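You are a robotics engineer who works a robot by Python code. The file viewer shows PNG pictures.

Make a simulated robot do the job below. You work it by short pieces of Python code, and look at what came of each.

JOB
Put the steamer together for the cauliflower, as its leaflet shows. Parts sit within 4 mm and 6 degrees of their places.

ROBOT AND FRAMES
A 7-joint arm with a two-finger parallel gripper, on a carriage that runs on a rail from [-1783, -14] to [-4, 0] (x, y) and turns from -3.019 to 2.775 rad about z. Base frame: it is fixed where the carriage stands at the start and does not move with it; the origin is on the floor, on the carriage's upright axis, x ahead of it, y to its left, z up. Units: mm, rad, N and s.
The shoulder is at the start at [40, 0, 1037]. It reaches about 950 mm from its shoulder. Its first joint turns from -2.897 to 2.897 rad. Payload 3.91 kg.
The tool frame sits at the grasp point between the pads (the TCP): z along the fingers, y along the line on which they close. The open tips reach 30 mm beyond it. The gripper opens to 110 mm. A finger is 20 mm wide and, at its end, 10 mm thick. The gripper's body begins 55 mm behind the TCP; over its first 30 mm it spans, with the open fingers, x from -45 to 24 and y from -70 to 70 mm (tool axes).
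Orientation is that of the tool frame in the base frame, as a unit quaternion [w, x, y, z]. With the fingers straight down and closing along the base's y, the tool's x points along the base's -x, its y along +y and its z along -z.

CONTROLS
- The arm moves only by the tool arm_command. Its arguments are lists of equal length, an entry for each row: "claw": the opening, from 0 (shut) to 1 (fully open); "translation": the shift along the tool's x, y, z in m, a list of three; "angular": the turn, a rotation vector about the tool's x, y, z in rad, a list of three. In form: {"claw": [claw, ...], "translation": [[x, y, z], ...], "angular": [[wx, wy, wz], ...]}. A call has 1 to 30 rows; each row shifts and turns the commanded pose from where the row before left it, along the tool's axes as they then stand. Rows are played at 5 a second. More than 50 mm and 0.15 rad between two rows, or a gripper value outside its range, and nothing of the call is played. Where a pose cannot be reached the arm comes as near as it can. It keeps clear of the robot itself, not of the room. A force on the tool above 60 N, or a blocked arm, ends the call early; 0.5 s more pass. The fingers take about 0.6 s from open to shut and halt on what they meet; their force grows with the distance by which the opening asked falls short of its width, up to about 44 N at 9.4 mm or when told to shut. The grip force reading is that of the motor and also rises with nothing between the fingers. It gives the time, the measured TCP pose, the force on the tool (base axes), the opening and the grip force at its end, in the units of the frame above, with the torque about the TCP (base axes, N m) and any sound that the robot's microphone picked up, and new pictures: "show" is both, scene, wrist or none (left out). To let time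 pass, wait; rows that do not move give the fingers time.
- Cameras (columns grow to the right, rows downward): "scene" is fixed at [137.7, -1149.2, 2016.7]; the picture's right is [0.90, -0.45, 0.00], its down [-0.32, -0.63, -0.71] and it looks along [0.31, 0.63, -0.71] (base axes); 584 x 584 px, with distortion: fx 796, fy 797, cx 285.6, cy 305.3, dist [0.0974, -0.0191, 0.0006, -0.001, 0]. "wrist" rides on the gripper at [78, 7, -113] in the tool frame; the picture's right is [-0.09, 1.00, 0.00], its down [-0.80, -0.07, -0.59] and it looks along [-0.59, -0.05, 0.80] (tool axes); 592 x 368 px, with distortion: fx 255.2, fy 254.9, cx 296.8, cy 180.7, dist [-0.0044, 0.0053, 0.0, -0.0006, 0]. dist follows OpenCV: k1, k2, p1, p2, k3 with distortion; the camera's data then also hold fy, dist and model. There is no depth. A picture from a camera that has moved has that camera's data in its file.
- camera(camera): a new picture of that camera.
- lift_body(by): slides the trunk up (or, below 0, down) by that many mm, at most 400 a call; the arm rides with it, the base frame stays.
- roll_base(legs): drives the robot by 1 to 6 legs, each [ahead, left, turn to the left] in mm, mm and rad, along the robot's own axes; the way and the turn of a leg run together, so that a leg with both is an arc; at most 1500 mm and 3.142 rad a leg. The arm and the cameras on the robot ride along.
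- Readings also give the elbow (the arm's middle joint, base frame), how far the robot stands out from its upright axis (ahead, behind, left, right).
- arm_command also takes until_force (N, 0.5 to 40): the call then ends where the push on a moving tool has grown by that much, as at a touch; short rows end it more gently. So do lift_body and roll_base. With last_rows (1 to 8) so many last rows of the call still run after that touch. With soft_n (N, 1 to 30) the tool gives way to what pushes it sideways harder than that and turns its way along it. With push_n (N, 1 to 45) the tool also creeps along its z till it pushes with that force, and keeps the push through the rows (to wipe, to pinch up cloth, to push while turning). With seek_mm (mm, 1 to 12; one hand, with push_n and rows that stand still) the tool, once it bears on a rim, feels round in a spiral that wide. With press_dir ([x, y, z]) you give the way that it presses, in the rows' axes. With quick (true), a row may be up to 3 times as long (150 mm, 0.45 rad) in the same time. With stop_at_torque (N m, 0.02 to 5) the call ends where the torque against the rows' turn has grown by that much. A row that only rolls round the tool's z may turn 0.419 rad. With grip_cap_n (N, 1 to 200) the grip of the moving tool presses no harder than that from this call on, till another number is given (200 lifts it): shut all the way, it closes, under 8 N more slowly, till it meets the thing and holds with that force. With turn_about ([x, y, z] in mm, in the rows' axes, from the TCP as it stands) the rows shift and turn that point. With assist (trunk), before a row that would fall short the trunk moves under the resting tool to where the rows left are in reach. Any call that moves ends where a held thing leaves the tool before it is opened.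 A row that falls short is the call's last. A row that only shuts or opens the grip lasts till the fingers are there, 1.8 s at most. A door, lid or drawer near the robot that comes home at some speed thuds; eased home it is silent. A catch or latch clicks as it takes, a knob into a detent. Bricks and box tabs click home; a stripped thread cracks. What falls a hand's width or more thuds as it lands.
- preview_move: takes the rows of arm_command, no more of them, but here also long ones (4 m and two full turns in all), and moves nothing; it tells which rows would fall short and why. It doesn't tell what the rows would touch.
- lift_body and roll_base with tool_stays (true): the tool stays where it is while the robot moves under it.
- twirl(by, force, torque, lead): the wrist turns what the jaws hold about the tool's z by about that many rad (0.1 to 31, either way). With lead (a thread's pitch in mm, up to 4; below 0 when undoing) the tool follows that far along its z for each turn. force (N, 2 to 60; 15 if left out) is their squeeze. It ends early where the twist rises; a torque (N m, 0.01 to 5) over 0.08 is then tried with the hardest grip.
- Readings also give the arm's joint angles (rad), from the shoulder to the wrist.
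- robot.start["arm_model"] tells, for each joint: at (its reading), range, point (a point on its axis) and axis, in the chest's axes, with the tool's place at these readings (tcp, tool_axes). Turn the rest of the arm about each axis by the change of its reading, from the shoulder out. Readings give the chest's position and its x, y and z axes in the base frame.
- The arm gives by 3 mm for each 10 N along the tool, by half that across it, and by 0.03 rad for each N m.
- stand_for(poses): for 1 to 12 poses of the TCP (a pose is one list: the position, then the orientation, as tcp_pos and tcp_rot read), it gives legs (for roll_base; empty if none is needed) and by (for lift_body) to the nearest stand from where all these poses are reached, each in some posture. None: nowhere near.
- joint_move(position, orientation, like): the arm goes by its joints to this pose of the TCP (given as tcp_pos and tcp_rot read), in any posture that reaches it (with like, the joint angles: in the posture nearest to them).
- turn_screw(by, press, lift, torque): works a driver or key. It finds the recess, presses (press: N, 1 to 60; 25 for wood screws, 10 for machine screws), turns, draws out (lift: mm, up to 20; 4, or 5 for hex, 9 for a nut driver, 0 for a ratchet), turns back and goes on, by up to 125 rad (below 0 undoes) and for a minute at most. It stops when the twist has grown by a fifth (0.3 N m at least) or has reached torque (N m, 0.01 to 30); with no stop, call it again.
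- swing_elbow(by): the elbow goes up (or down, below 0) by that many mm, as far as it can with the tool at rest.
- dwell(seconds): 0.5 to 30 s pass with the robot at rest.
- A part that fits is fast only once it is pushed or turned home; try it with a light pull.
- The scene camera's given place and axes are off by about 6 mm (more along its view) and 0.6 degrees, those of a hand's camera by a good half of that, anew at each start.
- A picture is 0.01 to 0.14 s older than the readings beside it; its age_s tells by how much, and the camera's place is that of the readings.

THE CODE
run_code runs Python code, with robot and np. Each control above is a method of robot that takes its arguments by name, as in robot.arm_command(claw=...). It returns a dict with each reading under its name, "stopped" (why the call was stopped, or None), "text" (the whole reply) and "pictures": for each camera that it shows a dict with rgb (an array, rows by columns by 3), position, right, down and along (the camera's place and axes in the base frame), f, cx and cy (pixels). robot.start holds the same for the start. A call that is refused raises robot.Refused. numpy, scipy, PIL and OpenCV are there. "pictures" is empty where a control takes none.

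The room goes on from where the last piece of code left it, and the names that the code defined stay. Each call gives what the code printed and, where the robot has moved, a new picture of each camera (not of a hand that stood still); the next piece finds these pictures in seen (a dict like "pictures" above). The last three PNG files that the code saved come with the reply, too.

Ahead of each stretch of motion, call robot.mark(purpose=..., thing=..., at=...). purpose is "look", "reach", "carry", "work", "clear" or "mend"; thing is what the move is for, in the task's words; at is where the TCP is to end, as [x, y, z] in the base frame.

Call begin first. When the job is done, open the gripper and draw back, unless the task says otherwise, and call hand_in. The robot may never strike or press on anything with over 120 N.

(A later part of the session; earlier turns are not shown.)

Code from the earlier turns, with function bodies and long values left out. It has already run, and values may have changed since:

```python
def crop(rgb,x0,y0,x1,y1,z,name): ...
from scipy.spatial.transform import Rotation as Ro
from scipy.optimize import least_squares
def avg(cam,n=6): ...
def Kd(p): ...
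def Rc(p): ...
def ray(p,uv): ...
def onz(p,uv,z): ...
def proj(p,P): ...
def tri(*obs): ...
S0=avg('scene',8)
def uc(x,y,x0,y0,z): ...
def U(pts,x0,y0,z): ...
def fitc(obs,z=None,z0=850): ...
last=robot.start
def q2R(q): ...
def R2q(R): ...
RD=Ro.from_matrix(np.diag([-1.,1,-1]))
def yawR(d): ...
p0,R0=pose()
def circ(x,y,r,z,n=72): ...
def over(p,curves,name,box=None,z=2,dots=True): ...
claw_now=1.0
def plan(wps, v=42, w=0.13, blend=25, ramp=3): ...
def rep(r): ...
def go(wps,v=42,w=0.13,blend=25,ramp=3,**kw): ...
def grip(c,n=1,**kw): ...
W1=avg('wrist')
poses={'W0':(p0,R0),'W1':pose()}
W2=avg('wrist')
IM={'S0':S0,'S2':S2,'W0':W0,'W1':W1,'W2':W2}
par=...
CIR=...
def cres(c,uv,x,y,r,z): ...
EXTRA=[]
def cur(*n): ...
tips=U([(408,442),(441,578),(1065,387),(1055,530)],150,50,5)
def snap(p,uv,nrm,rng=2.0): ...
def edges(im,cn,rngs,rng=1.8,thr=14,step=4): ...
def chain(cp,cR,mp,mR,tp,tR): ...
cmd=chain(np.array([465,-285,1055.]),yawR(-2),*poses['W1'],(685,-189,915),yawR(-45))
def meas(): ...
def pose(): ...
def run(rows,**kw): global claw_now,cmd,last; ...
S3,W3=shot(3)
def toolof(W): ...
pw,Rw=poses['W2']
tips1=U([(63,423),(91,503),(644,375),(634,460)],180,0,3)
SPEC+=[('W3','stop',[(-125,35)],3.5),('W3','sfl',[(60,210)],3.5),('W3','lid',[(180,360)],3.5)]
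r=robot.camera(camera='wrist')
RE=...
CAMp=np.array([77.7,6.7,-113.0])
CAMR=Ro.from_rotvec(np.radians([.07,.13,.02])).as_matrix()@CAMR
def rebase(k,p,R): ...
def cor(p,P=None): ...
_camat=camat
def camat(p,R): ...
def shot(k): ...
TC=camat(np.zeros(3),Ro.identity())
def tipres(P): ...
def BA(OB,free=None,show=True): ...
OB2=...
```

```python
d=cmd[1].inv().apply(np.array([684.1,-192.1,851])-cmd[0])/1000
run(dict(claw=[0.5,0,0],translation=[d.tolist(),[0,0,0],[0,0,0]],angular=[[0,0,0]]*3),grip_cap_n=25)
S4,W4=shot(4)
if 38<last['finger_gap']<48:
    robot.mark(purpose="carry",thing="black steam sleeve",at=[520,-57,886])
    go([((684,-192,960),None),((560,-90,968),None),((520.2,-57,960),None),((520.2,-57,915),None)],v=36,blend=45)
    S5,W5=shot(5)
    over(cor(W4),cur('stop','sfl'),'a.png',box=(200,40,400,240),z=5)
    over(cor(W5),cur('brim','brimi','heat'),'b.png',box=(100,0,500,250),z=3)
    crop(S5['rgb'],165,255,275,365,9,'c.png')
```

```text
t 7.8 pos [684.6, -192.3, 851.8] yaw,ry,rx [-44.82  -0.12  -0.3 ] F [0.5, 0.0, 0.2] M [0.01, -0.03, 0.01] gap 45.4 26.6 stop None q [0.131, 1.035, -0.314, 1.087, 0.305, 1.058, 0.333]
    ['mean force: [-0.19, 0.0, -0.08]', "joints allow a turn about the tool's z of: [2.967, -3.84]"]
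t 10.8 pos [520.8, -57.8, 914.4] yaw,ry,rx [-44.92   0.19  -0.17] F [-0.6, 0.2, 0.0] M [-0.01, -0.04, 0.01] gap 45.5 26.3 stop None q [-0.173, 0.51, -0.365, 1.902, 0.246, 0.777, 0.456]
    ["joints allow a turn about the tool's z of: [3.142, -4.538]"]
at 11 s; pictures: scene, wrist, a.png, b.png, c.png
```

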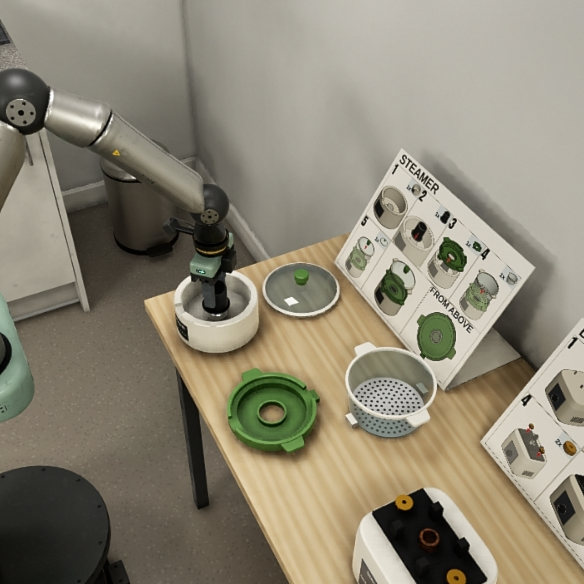

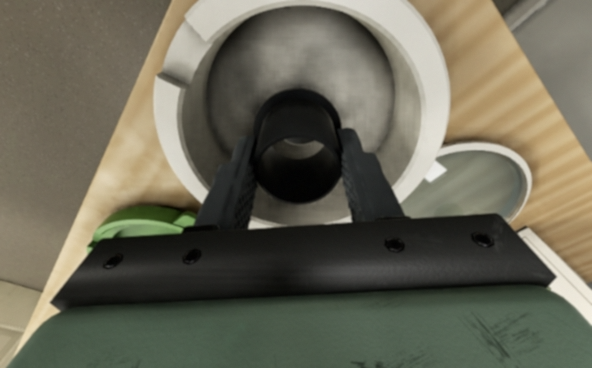

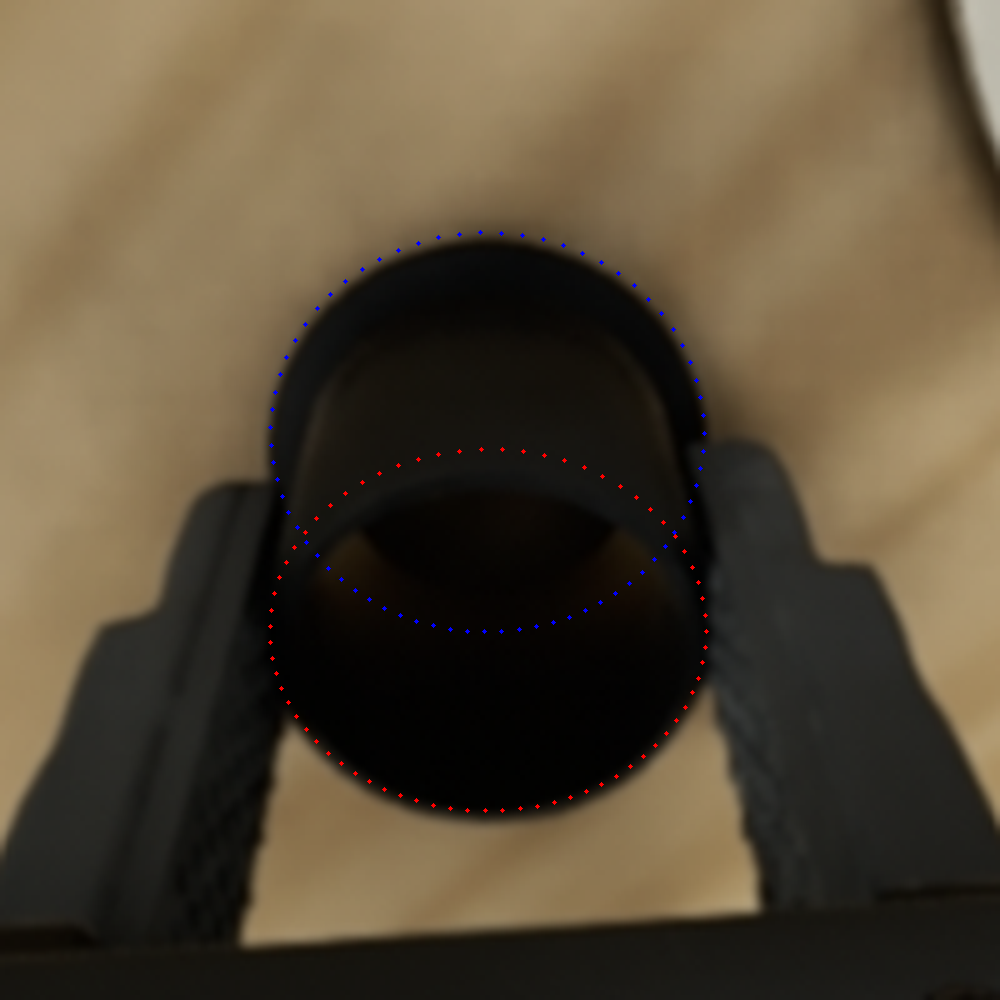

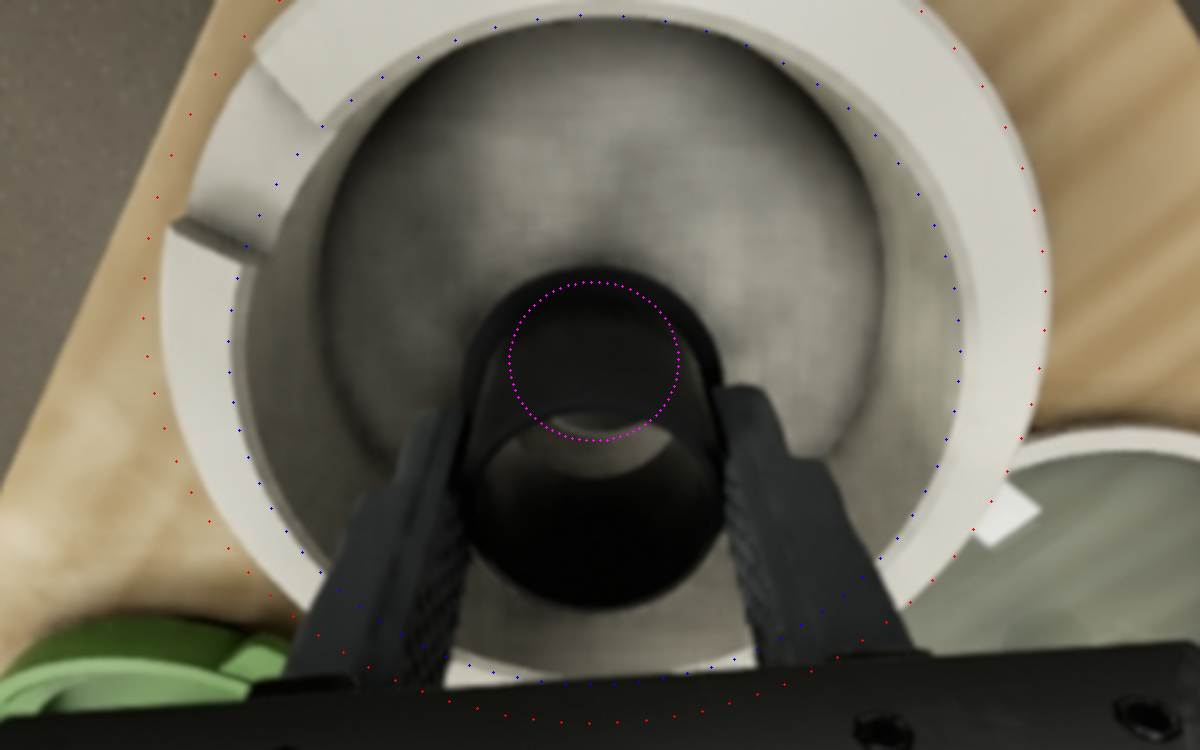

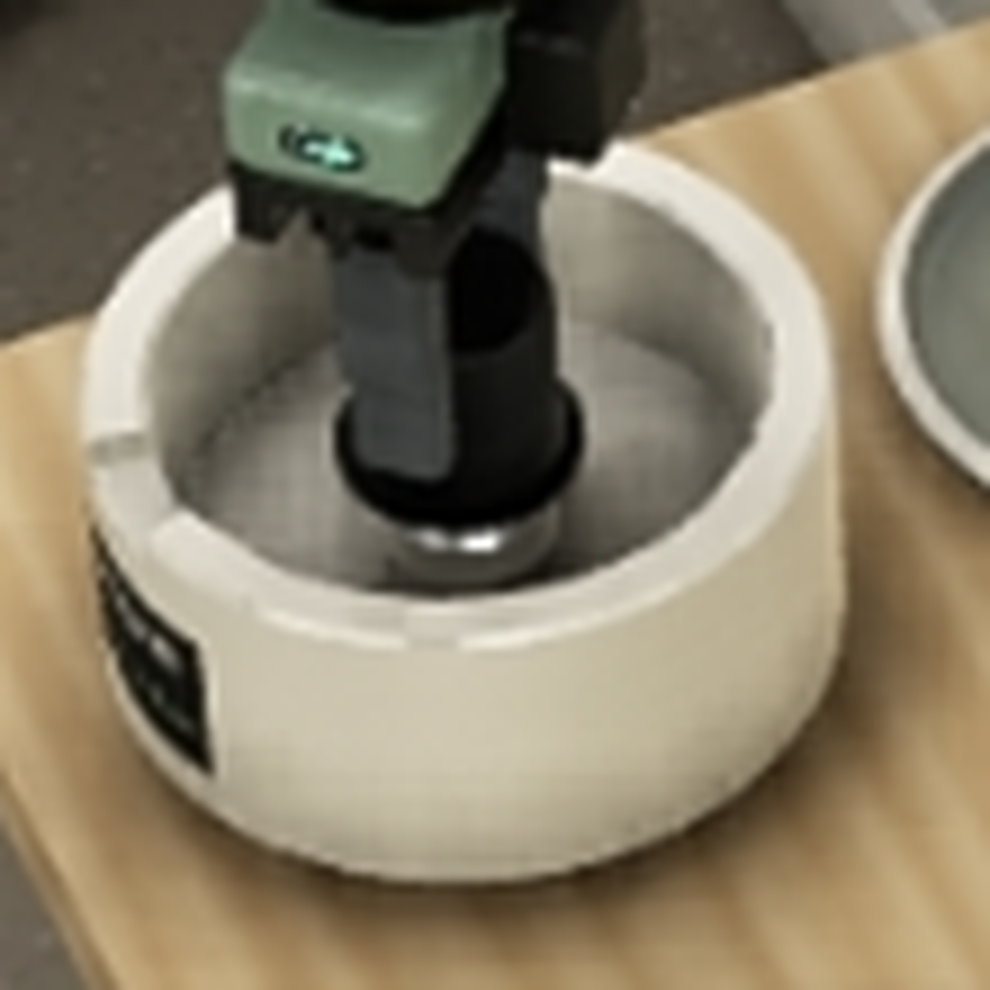

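```python
par.update(hx=521,hy=-58,hsz=911,hfz=865)
CIR['hstop']=('hx','hy','sR','hsz');CIR['hsfl']=('hx','hy','sfR','hfz')
man5=[('W5','brim',U([(160,300),(180,430),(225,520),(300,608),(165,240),(285,5),(935,10),(1020,140),(1052,290),(1030,425),(905,606)],100,0,3)),
('W5','heat',U([(595,428),(560,420),(635,420)],100,0,3))]
BA(OB2+man5,show=False)
SPEC+=[('W5','brim',[(195,255),(100,155),(55,100)],2.5),('W5','hstop',[(-85,-5)],3),('W5','hsfl',[(70,200)],3),('S5','hsfl',[(150,345)],2)]
for it in range(2):
    OB2=[edges(*s) for s in SPEC]+man5[1:];OB2=[o for o in OB2 if len(o[2])>2]
    BA(OB2,show=it==1)
over(cor(W5),cur('brim','brimi','heat','hstop','hsfl'),'b.png',box=(100,0,500,250),z=3)
over(cor(S5),cur('brim','brimi','heat','hstop','hsfl'),'c.png',box=(165,255,275,365),z=9)
```

```text
S2 brim 82 -0.04/0.27; S2 brimi 80 0.17/0.20; S2 bbot 30 0.12/0.14; S2 heat 38 -0.36/0.10; S0 trim 23 -0.01/0.12; S0 tled 45 -0.15/0.10; S0 tcol 41 0.25/0.37; S0 tcoli 40 -0.15/0.06; S0 stop 43 0.28/0.17; S0 sfl 40 -0.01/0.32; S0 lid 84 0.54/0.46; W0 brim 39 -0.22/0.51; W0 brimi 48 0.22/0.16; W0 tled 25 0.07/0.11; W1 brim 46 -0.46/0.38; W1 brimi 48 0.16/0.14; W1 bbot 13 -0.41/0.06; W1 heat 35 -0.91/0.14; W1 tled 90 0.09/0.09; W1 tcol 54 -0.05/0.10; W1 tcoli 66 -0.01/0.09; W1 trim 22 0.08/0.10; W2 stop 40 0.03/0.20; W2 sfl 43 0.19/0.16; W2 tcol 30 -0.17/0.07; W2 tcoli 54 -0.14/0.10; W2 lid 31 -1.03/0.33; W2 trim 11 -0.02/0.10; W3 stop 40 -0.23/0.16; W3 sfl 38 -0.42/0.14; W3 lid 26 0.41/1.17; W5 brim 26 0.01/0.14; W5 hstop 20 0.05/0.80; W5 hsfl 32 0.11/0.33; S5 hsfl 49 0.03/0.54; W5 heat 3 0.81/0.48
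extra [-0.37  0.11  0.32 -0.2  -0.01  0.15  0.02 -0.14 -0.04 -0.04 -0.03 -0.14
  0.39 -0.18 -0.57  0.15 -0.49]
bx=521.63(0.9), by=-55.36(0.9), bz=884.23(2.3), bR=85.10(0.3), bRi=70.47(0.4), tz=806.89(2.4), hz=847.12(2.3), hR=19.25(0.4), tx=520.26(0.9), ty=-321.15(0.6), trz=829.65(2.3), tR=84.13(0.3), tcz=814.37(2.2), tcR=28.17(0.2), tcRi=24.09(0.2), sx=684.59(0.7), sy=-192.28(0.8), sz=847.29(2.3), sR=22.74(0.2), sfR=28.80(0.2), sfz=800.65(2.3), lx=726.15(1.0), ly=-43.09(1.3), lz=807.63(2.7), lR=84.70(0.7), Sc0=-0.31(3.0), Sc1=-1.66(3.2), Sc2=-13.89(3.9), Sc3=0.21(0.1), Sc4=-0.01(0.1), Sc5=0.17(0.1), Wc0=-0.63(0.3), Wc1=-1.97(1.1), Wc2=6.50(2.4), Wc3=0.25(0.1), Wc4=-0.15(0.1), Wc5=-0.18(0.1), tlR=65.74(0.4), tlz=819.46(2.3), hR2=19.00(100.0), tipz=29.01(1.8), tipe=1.61(0.7), tipw=9.49(0.3), hx=520.59(0.9), hy=-57.34(0.9), hsz=910.93(2.3), hfz=864.80(2.3)
at 11 s; pictures: b.png, c.png
```

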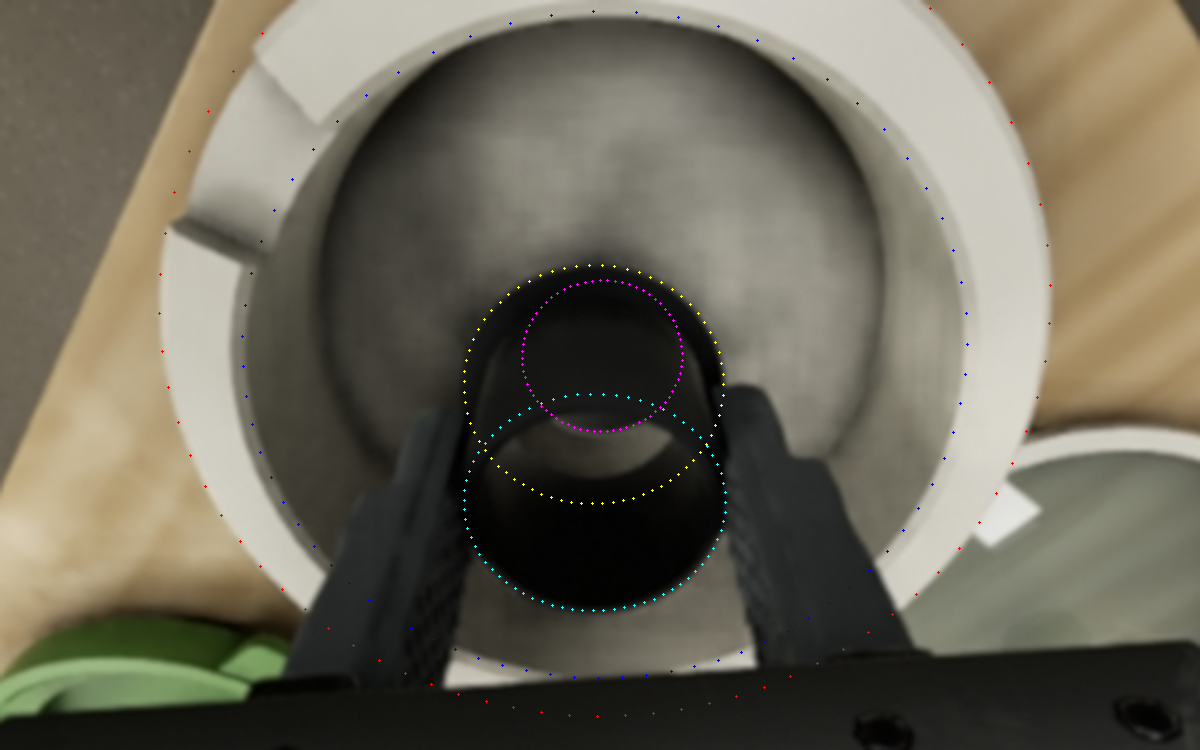

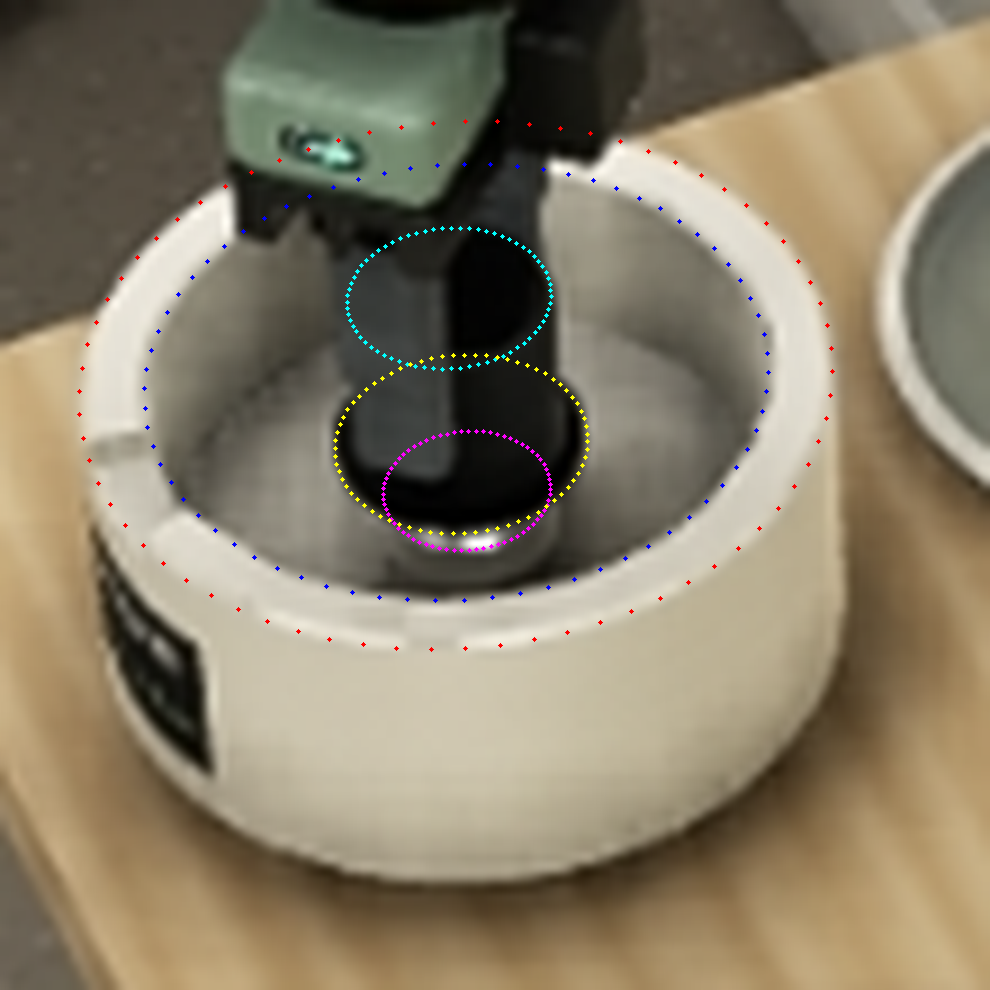

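```python
robot.mark(purpose="carry",thing="black steam sleeve",at=[521.2,-55.1,885])
go([((521.2,-55.1,906),None),((521.2,-55.1,876),None)],v=4,blend=3,ramp=1,until_force=6)
S6,W6=shot(6)
over(cor(W6),cur('brim','brimi','heat'),'b.png',box=(100,0,500,250),z=3)
crop(S6['rgb'],165,255,275,365,9,'c.png')
```

```text
t 13.2 pos [521.0, -55.5, 885.9] yaw,ry,rx [-44.77  -0.27  -0.24] F [3.0, -1.4, -2.0] M [0.0, -0.04, 0.01] gap 45.5 25.9 stop stopped in row 9: the force on the tool changed by as much as was asked; the commanded pose now lies on the row's line, as far along as the tool got q [-0.159, 0.557, -0.342, 1.92, 0.274, 0.703, 0.44]
    ["joints allow a turn about the tool's z of: [3.142, -4.538]", 'heard: snap', "stopped in row 9: the force on the tool changed by as much as was asked; the commanded pose now lies on the row's line, as far along as the tool got"]
at 13 s; pictures: scene, wrist, b.png, c.png
```

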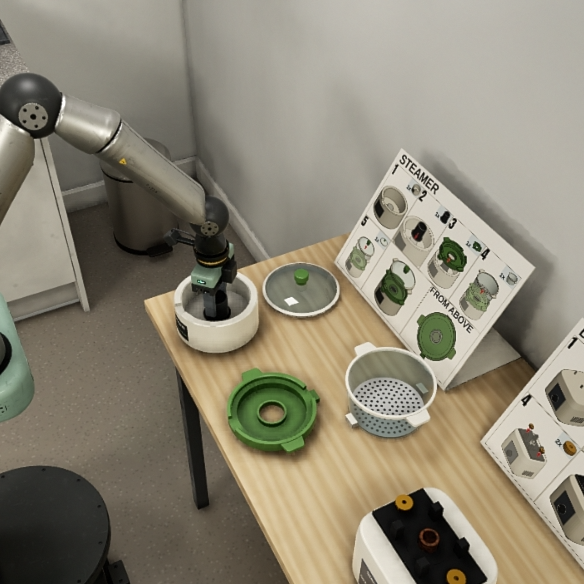

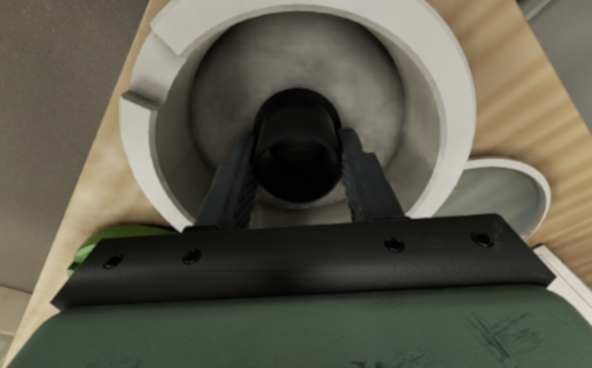

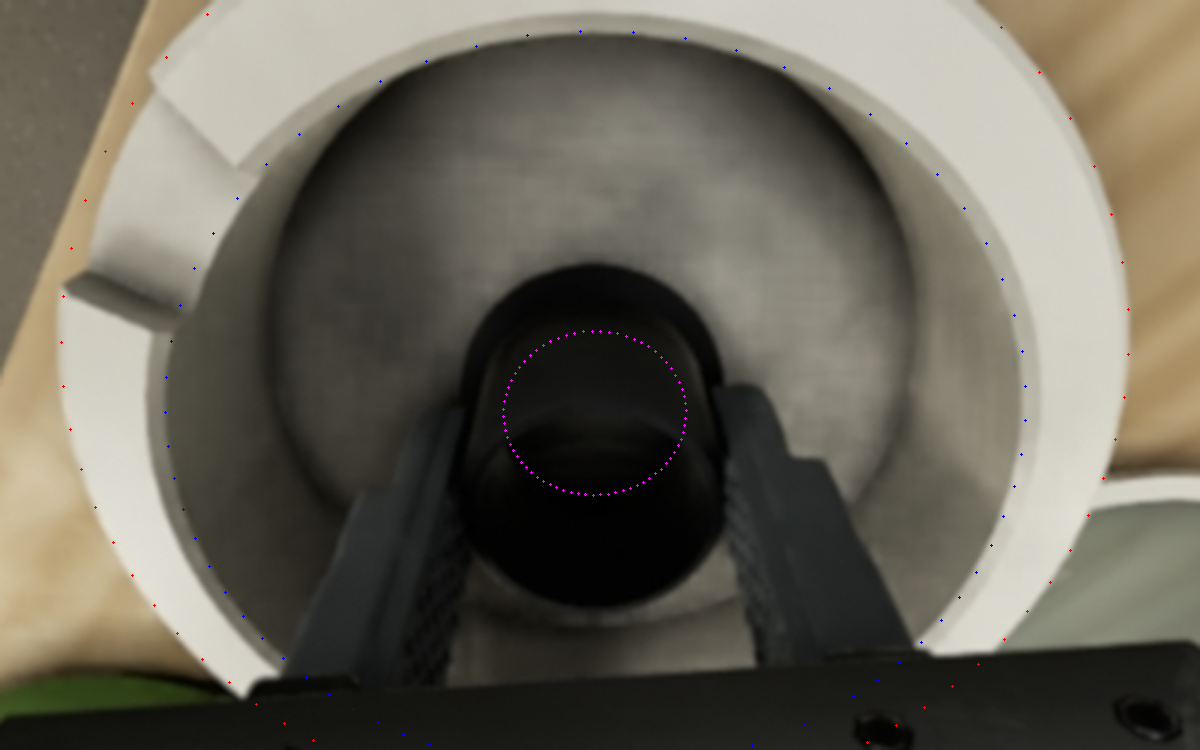

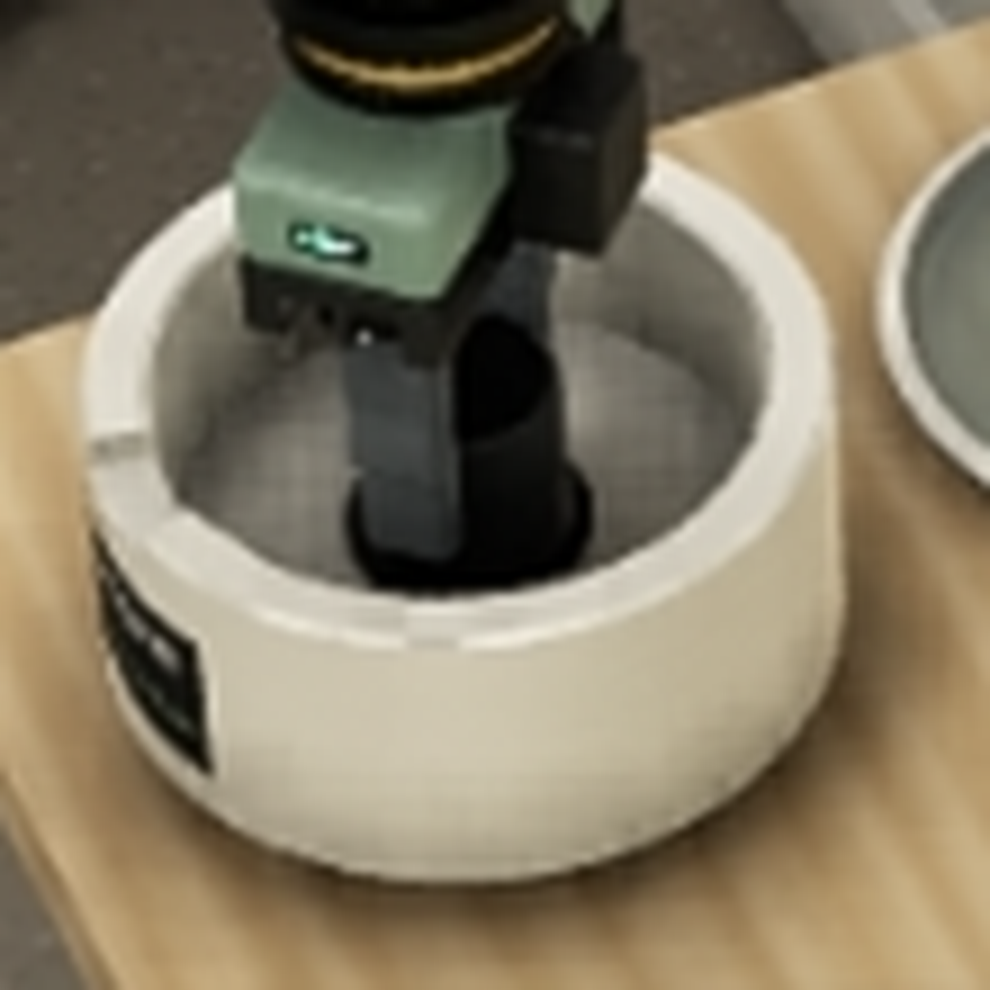

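```python
def dz(mm,n,hold=0,**kw): return run(dict(claw=[claw_now]*(n+hold),translation=[(cmd[1].inv().apply([0,0,mm/n])/1000).tolist()]*n+[[0,0,0]]*hold,angular=[[0,0,0]]*(n+hold)),**kw)
robot.mark(purpose="work",thing="black steam sleeve",at=[521,-55.5,885])
dz(-5,3,until_force=10)
dz(5,4,until_force=4)
```

```text
t 14.6 pos [521.0, -55.5, 885.9] yaw,ry,rx [-44.82  -0.12  -0.3 ] F [2.3, -1.2, -0.4] M [0.05, -0.05, 0.02] gap 45.5 25.8 stop stopped in row 3: the force on the tool changed by as much as was asked; the commanded pose now lies on the row's line, as far along as the tool got q [-0.159, 0.559, -0.34, 1.92, 0.272, 0.703, 0.44]
    ["joints allow a turn about the tool's z of: [3.142, -4.538]", "stopped in row 3: the force on the tool changed by as much as was asked; the commanded pose now lies on the row's line, as far along as the tool got"]
t 15.7 pos [521.1, -55.5, 885.9] yaw,ry,rx [-44.82  -0.17  -0.19] F [0.0, -1.6, 0.2] M [0.02, -0.07, 0.0] gap 45.5 25.5 stop stopped in row 3: the force on the tool changed by as much as was asked; the commanded pose now lies on the row's line, as far along as the tool got q [-0.159, 0.559, -0.34, 1.918, 0.272, 0.705, 0.44]
    ["joints allow a turn about the tool's z of: [3.142, -4.538]", "stopped in row 3: the force on the tool changed by as much as was asked; the commanded pose now lies on the row's line, as far along as the tool got"]
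at 16 s; pictures: scene, wrist
```

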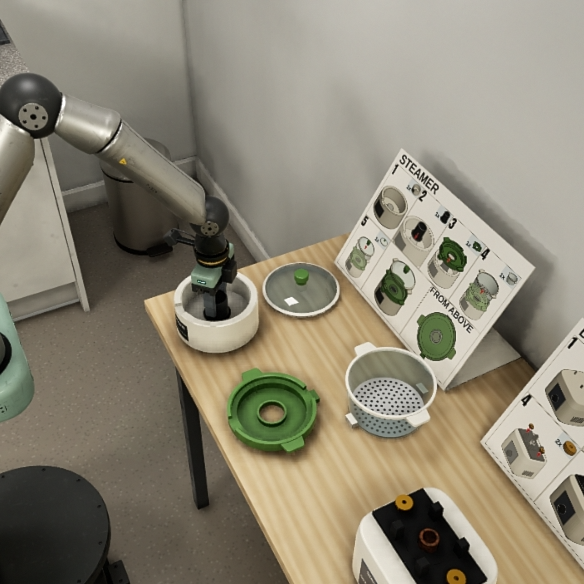

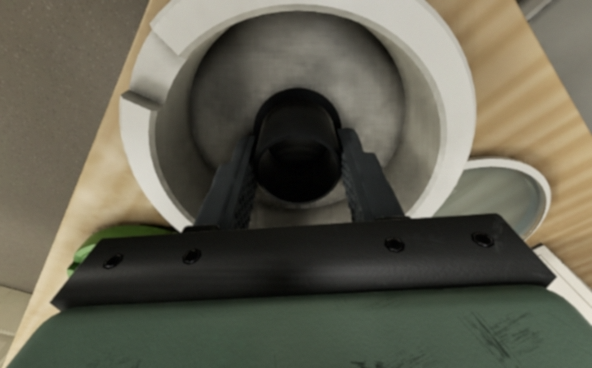

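```python
robot.mark(purpose="clear",thing="black steam sleeve",at=[521,-55.5,945])
grip(0.66)
robot.mark(purpose="reach",thing="green drip tray",at=[520,-321,837])
go([((521,-55.5,955),yawR(-45)),((520,-290,945),yawR(-88)),((520.3,-321,885),yawR(-90))],v=42,blend=35)
S7,W7=shot(7)
over(cor(W7),cur('trim','tled','tcol','tcoli'),'a.png',box=(140,0,460,240),z=4)
crop(S7['rgb'],165,255,275,365,9,'c.png')
def ang(P,c): d=P[:,:2]-c;return np.c_[np.degrees(np.arctan2(d[:,1],d[:,0])),np.linalg.norm(d,axis=1)]
bc=np.array([par['bx'],par['by']]);tc=np.array([par['tx'],par['ty']])
N=onz(cor(W6),U([(148,72),(235,168),(62,289),(155,332)],100,0,3),par['bz']);print(N,ang(N,bc))
print(ang(onz(cor(S0),U([(860,255),(838,280),(922,385),(945,375),(82,562),(110,558),(152,700),(175,682),(220,135),(365,78),(685,918),(842,845)],220,360,10),par['trz']),tc))
print(ang(onz(cor(W1),U([(217,152),(222,170),(297,140),(297,160),(290,487),(345,484),(68,340),(88,400),(515,280),(513,355)],180,0,3),par['trz']),tc))
```

```text
t 16.2 pos [520.2, -55.4, 886.4] yaw,ry,rx [-44.92  -0.21  -0.09] F [1.0, 0.2, -0.2] M [-0.01, 0.0, 0.02] gap 72.6 0.1 stop None q [-0.159, 0.557, -0.34, 1.923, 0.272, 0.703, 0.44]
    ['mean force: [0.68, -0.36, 0.2]', "joints allow a turn about the tool's z of: [3.142, -4.538]"]
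t 19.0 pos [519.4, -321.8, 884.1] yaw,ry,rx [-89.92   0.32   0.49] F [-0.8, -1.3, 0.0] M [0.02, -0.01, 0.0] gap 72.6 0.1 stop None q [0.253, 0.792, -0.508, 1.55, 0.45, 0.929, 0.658]
    ["joints allow a turn about the tool's z of: [2.793, -4.712]"]
[[437.55 -39.54 884.23]
 [450.05 -42.81 884.23]
 [438.18 -73.17 884.23]
 [450.55 -70.98 884.23]] [[ 169.35   85.56]
 [ 170.06   72.67]
 [-167.95   85.33]
 [-167.6    72.78]]
[[  11.73   83.14]
 [  10.1    75.97]
 [ -11.86   79.17]
 [ -11.03   84.07]
 [ 168.74   83.35]
 [ 169.08   78.14]
 [-167.69   84.56]
 [-168.13   78.92]
 [  99.7   100.22]
 [  81.67  100.49]
 [ -98.9   104.87]
 [ -81.05  103.45]]
[[-169.34   83.84]
 [-168.83   77.28]
 [ 168.86   84.46]
 [ 168.68   77.38]
 [  -9.75   75.41]
 [  11.51   77.43]
 [ -98.61  100.46]
 [ -81.6   100.96]
 [ 100.28  102.68]
 [  80.98  101.64]]
at 19 s; pictures: scene, wrist, a.png, c.png
```

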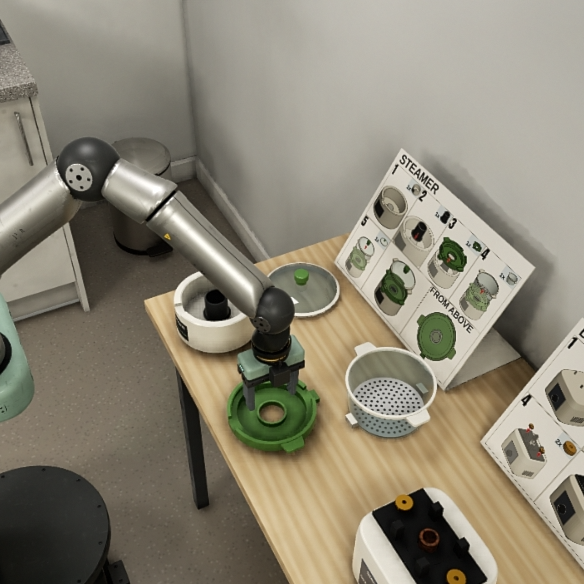

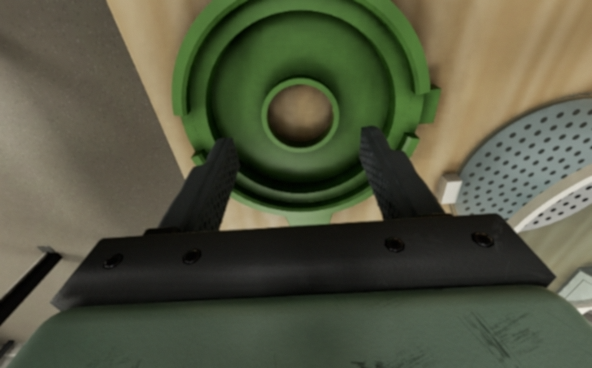

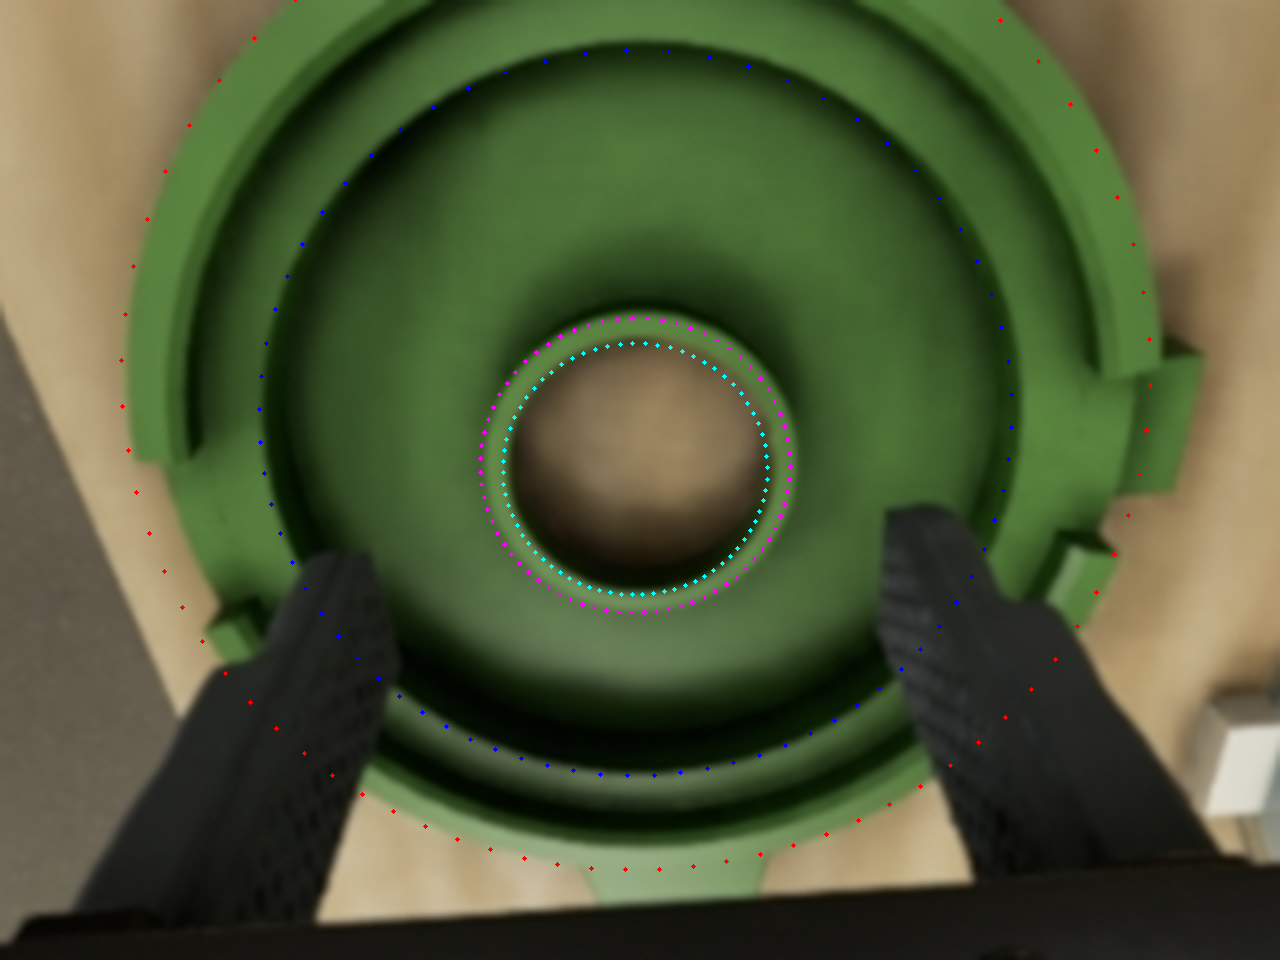

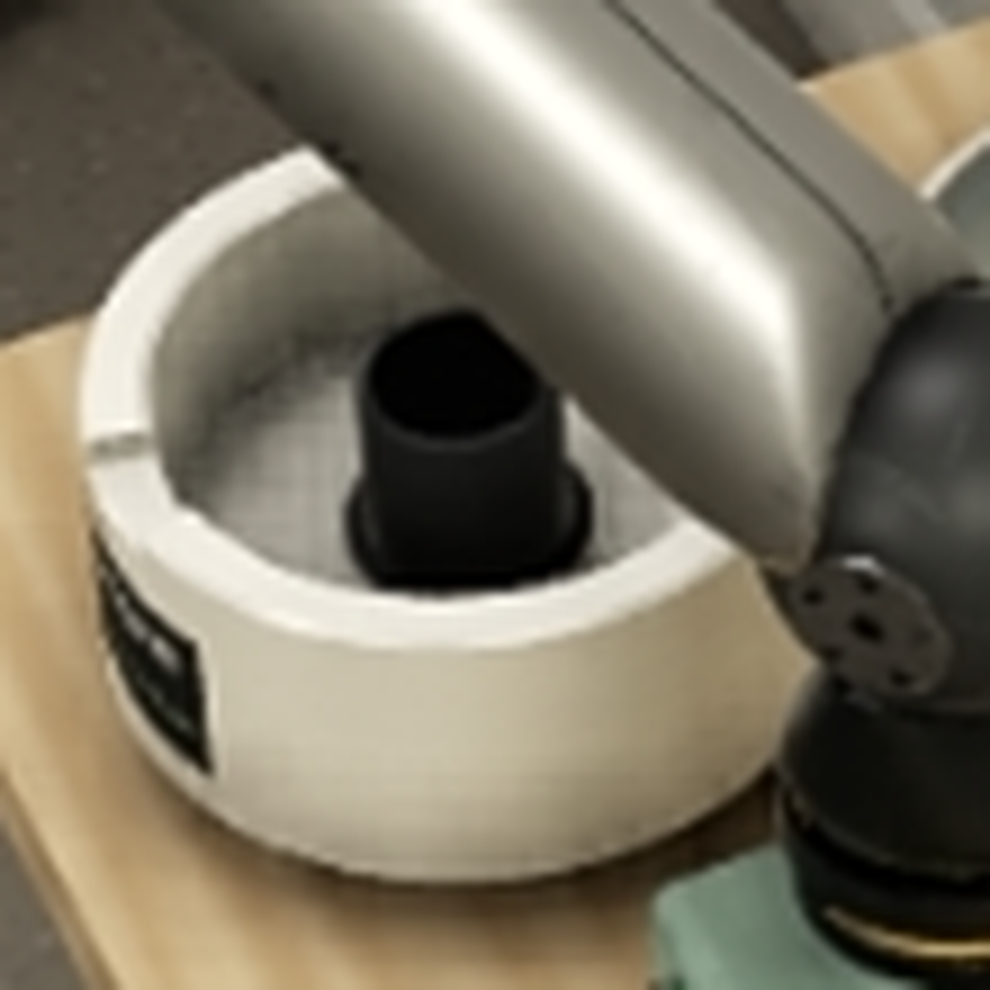

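```python
SPEC+=[('W7','tled',[(0,180),(240,300)],3.5),('W7','tcol',[(30,150)],3),('W7','tcoli',[(190,350)],2.5),('W7','trim',[(15,50),(130,165)],3.5),('W6','brim',[(195,245),(100,155),(55,100)],2.5)]
for it in range(2):
    OB2=[edges(*s) for s in SPEC]+man5[1:];OB2=[o for o in OB2 if len(o[2])>2]
    BA(OB2,show=False)
print({k:round(v,2) for k,v in par.items() if k[0]!='n'})
tc=np.array([par['tx'],par['ty']]);bc=np.array([par['bx'],par['by']])
print(ang(onz(cor(W7),U([(135,460),(205,630),(1161,368),(1115,555)],140,0,4),par['trz']),tc))
go([((*tc,845),yawR(-90))],v=20,ramp=2)
rows=dict(claw=[claw_now]*6,translation=[[0,0,.003]]*5+[[0,0,-.0008]],angular=[[0,0,0]]*6)
c0=cmd
run(rows,until_force=3,last_rows=1)
S8,W8=shot(8)
over(cor(W8),cur('trim','tled','tcol','tcoli'),'a.png',box=(100,0,500,240),z=3)
```

```text
{'bx': np.float64(522.24), 'by': np.float64(-56.06), 'bz': np.float64(883.03), 'bR': np.float64(84.97), 'bRi': np.float64(70.34), 'tz': np.float64(805.78), 'hz': np.float64(845.91), 'hR': np.float64(19.22), 'tx': np.float64(521.07), 'ty': np.float64(-321.42), 'trz': np.float64(828.39), 'tR': np.float64(84.06), 'tcz': np.float64(813.18), 'tcR': np.float64(28.16), 'tcRi': np.float64(24.15), 'sx': np.float64(685.11), 'sy': np.float64(-192.72), 'sz': np.float64(846.12), 'sR': np.float64(22.67), 'sfR': np.float64(28.75), 'sfz': np.float64(799.59), 'lx': np.float64(726.55), 'ly': np.float64(-43.85), 'lz': np.float64(806.53), 'lR': np.float64(84.54), 'Sc0': np.float64(0.06), 'Sc1': np.float64(-2.01), 'Sc2': np.float64(-11.35), 'Sc3': np.float64(0.26), 'Sc4': np.float64(-0.02), 'Sc5': np.float64(0.21), 'Wc0': np.float64(-0.58), 'Wc1': np.float64(-2.06), 'Wc2': np.float64(8.4), 'Wc3': np.float64(0.25), 'Wc4': np.float64(-0.14), 'Wc5': np.float64(-0.17), 'tlR': np.float64(65.7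), 'tlz': np.float64(818.36), 'hR2': np.float64(19.0), 'tipz': np.float64(28.76), 'tipe': np.float64(0.96), 'tipw': np.float64(9.36), 'hx': np.float64(521.2), 'hy': np.float64(-58.02), 'hsz': np.float64(909.68), 'hfz': np.float64(863.55)}
[[ 169.15   84.03]
 [-168.29   83.6 ]
 [  11.39   84.22]
 [ -10.87   83.13]]
t 20.2 pos [519.6, -320.3, 844.3] yaw,ry,rx [-89.92   0.32   0.49] F [-1.2, -0.7, 0.0] M [0.01, -0.01, 0.02] gap 72.6 0.1 stop None q [0.269, 0.852, -0.476, 1.562, 0.478, 0.857, 0.641]
    ["joints allow a turn about the tool's z of: [2.793, -4.712]"]
t 21.9 pos [519.1, -320.8, 833.0] yaw,ry,rx [-89.92   0.32   0.49] F [0.7, 0.5, -0.3] M [0.0, 0.02, -0.02] gap 72.6 0.0 stop stopped in row 6: the force on the tool changed by as much as was asked; the commanded pose now lies on the row's line, as far along as the tool got q [0.276, 0.869, -0.468, 1.562, 0.487, 0.838, 0.635]
    ["joints allow a turn about the tool's z of: [2.793, -4.712]", "stopped in row 6: the force on the tool changed by as much as was asked; the commanded pose now lies on the row's line, as far along as the tool got"]
at 22 s; pictures: scene, wrist, a.png
```

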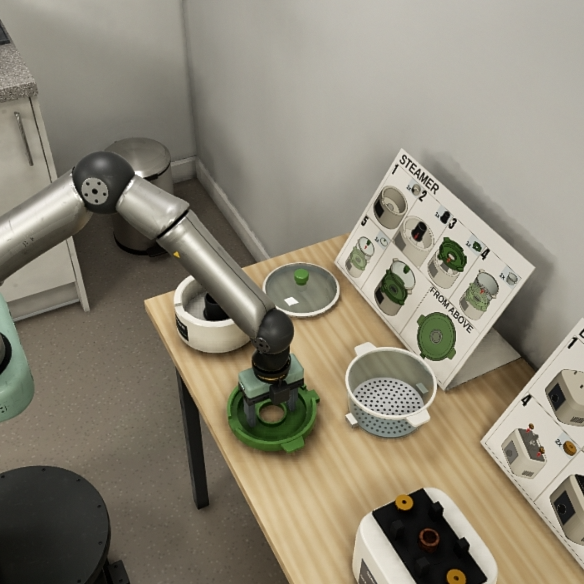

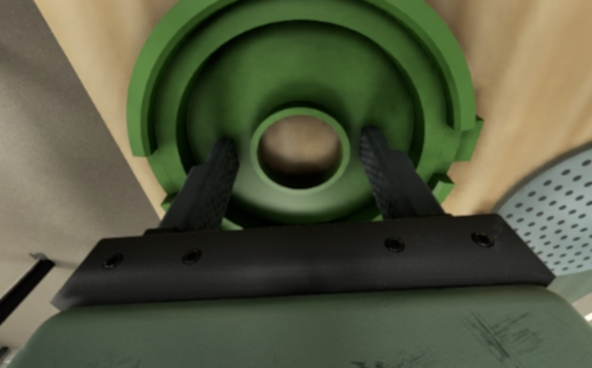

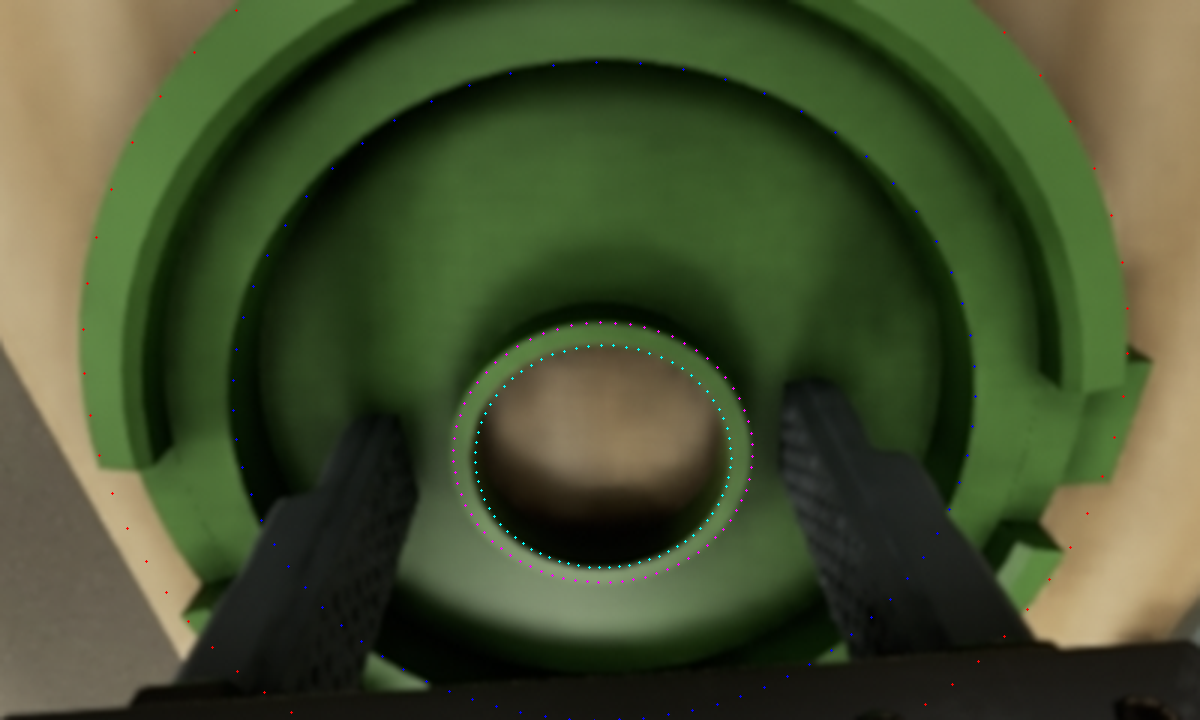

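```python
run(dict(claw=[0,0],translation=[[0,0.0012,0],[0,0,0]],angular=[[0,0,0]]*2),grip_cap_n=40)
S9,W9=shot(9)
Rg=meas()[1];pg=meas()[0]
Z=lambda d:Ro.from_euler('z',d,degrees=True)
if 50<last['finger_gap']<58:
    robot.mark(purpose="carry",thing="green drip tray",at=[521.5,-55.7,908])
    rows=plan([((pg[0],pg[1],860),Rg),((520,-305,945),Z(48)*Rg),((521.5,-62,955),Z(168)*Rg),((521.5,-55.7,932),Z(180.6)*Rg)],v=42,w=0.145,blend=50,ramp=3)
    print(len(rows['claw']));pv=robot.preview_move(**rows)['text'];print(pv)
    if 'every row' in pv:
        run(rows);S10,W10=shot(10)
        over(cor(W10),cur('brim','brimi','heat'),'a.png',box=(100,0,500,240),z=3)
        crop(S10['rgb'],155,235,285,365,8,'c.png')
```

```text
t 22.8 pos [522.0, -320.2, 833.6] yaw,ry,rx [-89.92   0.32   0.49] F [-0.7, -0.5, 1.1] M [0.06, -0.08, 0.01] gap 53.8 44.3 stop None q [0.274, 0.871, -0.468, 1.56, 0.487, 0.838, 0.639]
    ["joints allow a turn about the tool's z of: [2.793, -4.712]"]
25
every row is in reach
t 28.2 pos [520.7, -54.0, 928.6] yaw,ry,rx [90.32 -0.41 -0.89] F [-0.9, 0.5, -1.2] M [-0.01, 0.0, -0.01] gap 53.8 44.1 stop None q [0.284, 0.466, 0.222, 1.899, -0.162, 0.784, -1.546]
    ["joints allow a turn about the tool's z of: [5.585, -2.269]"]
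at 28 s; pictures: scene, wrist, a.png, c.png
```

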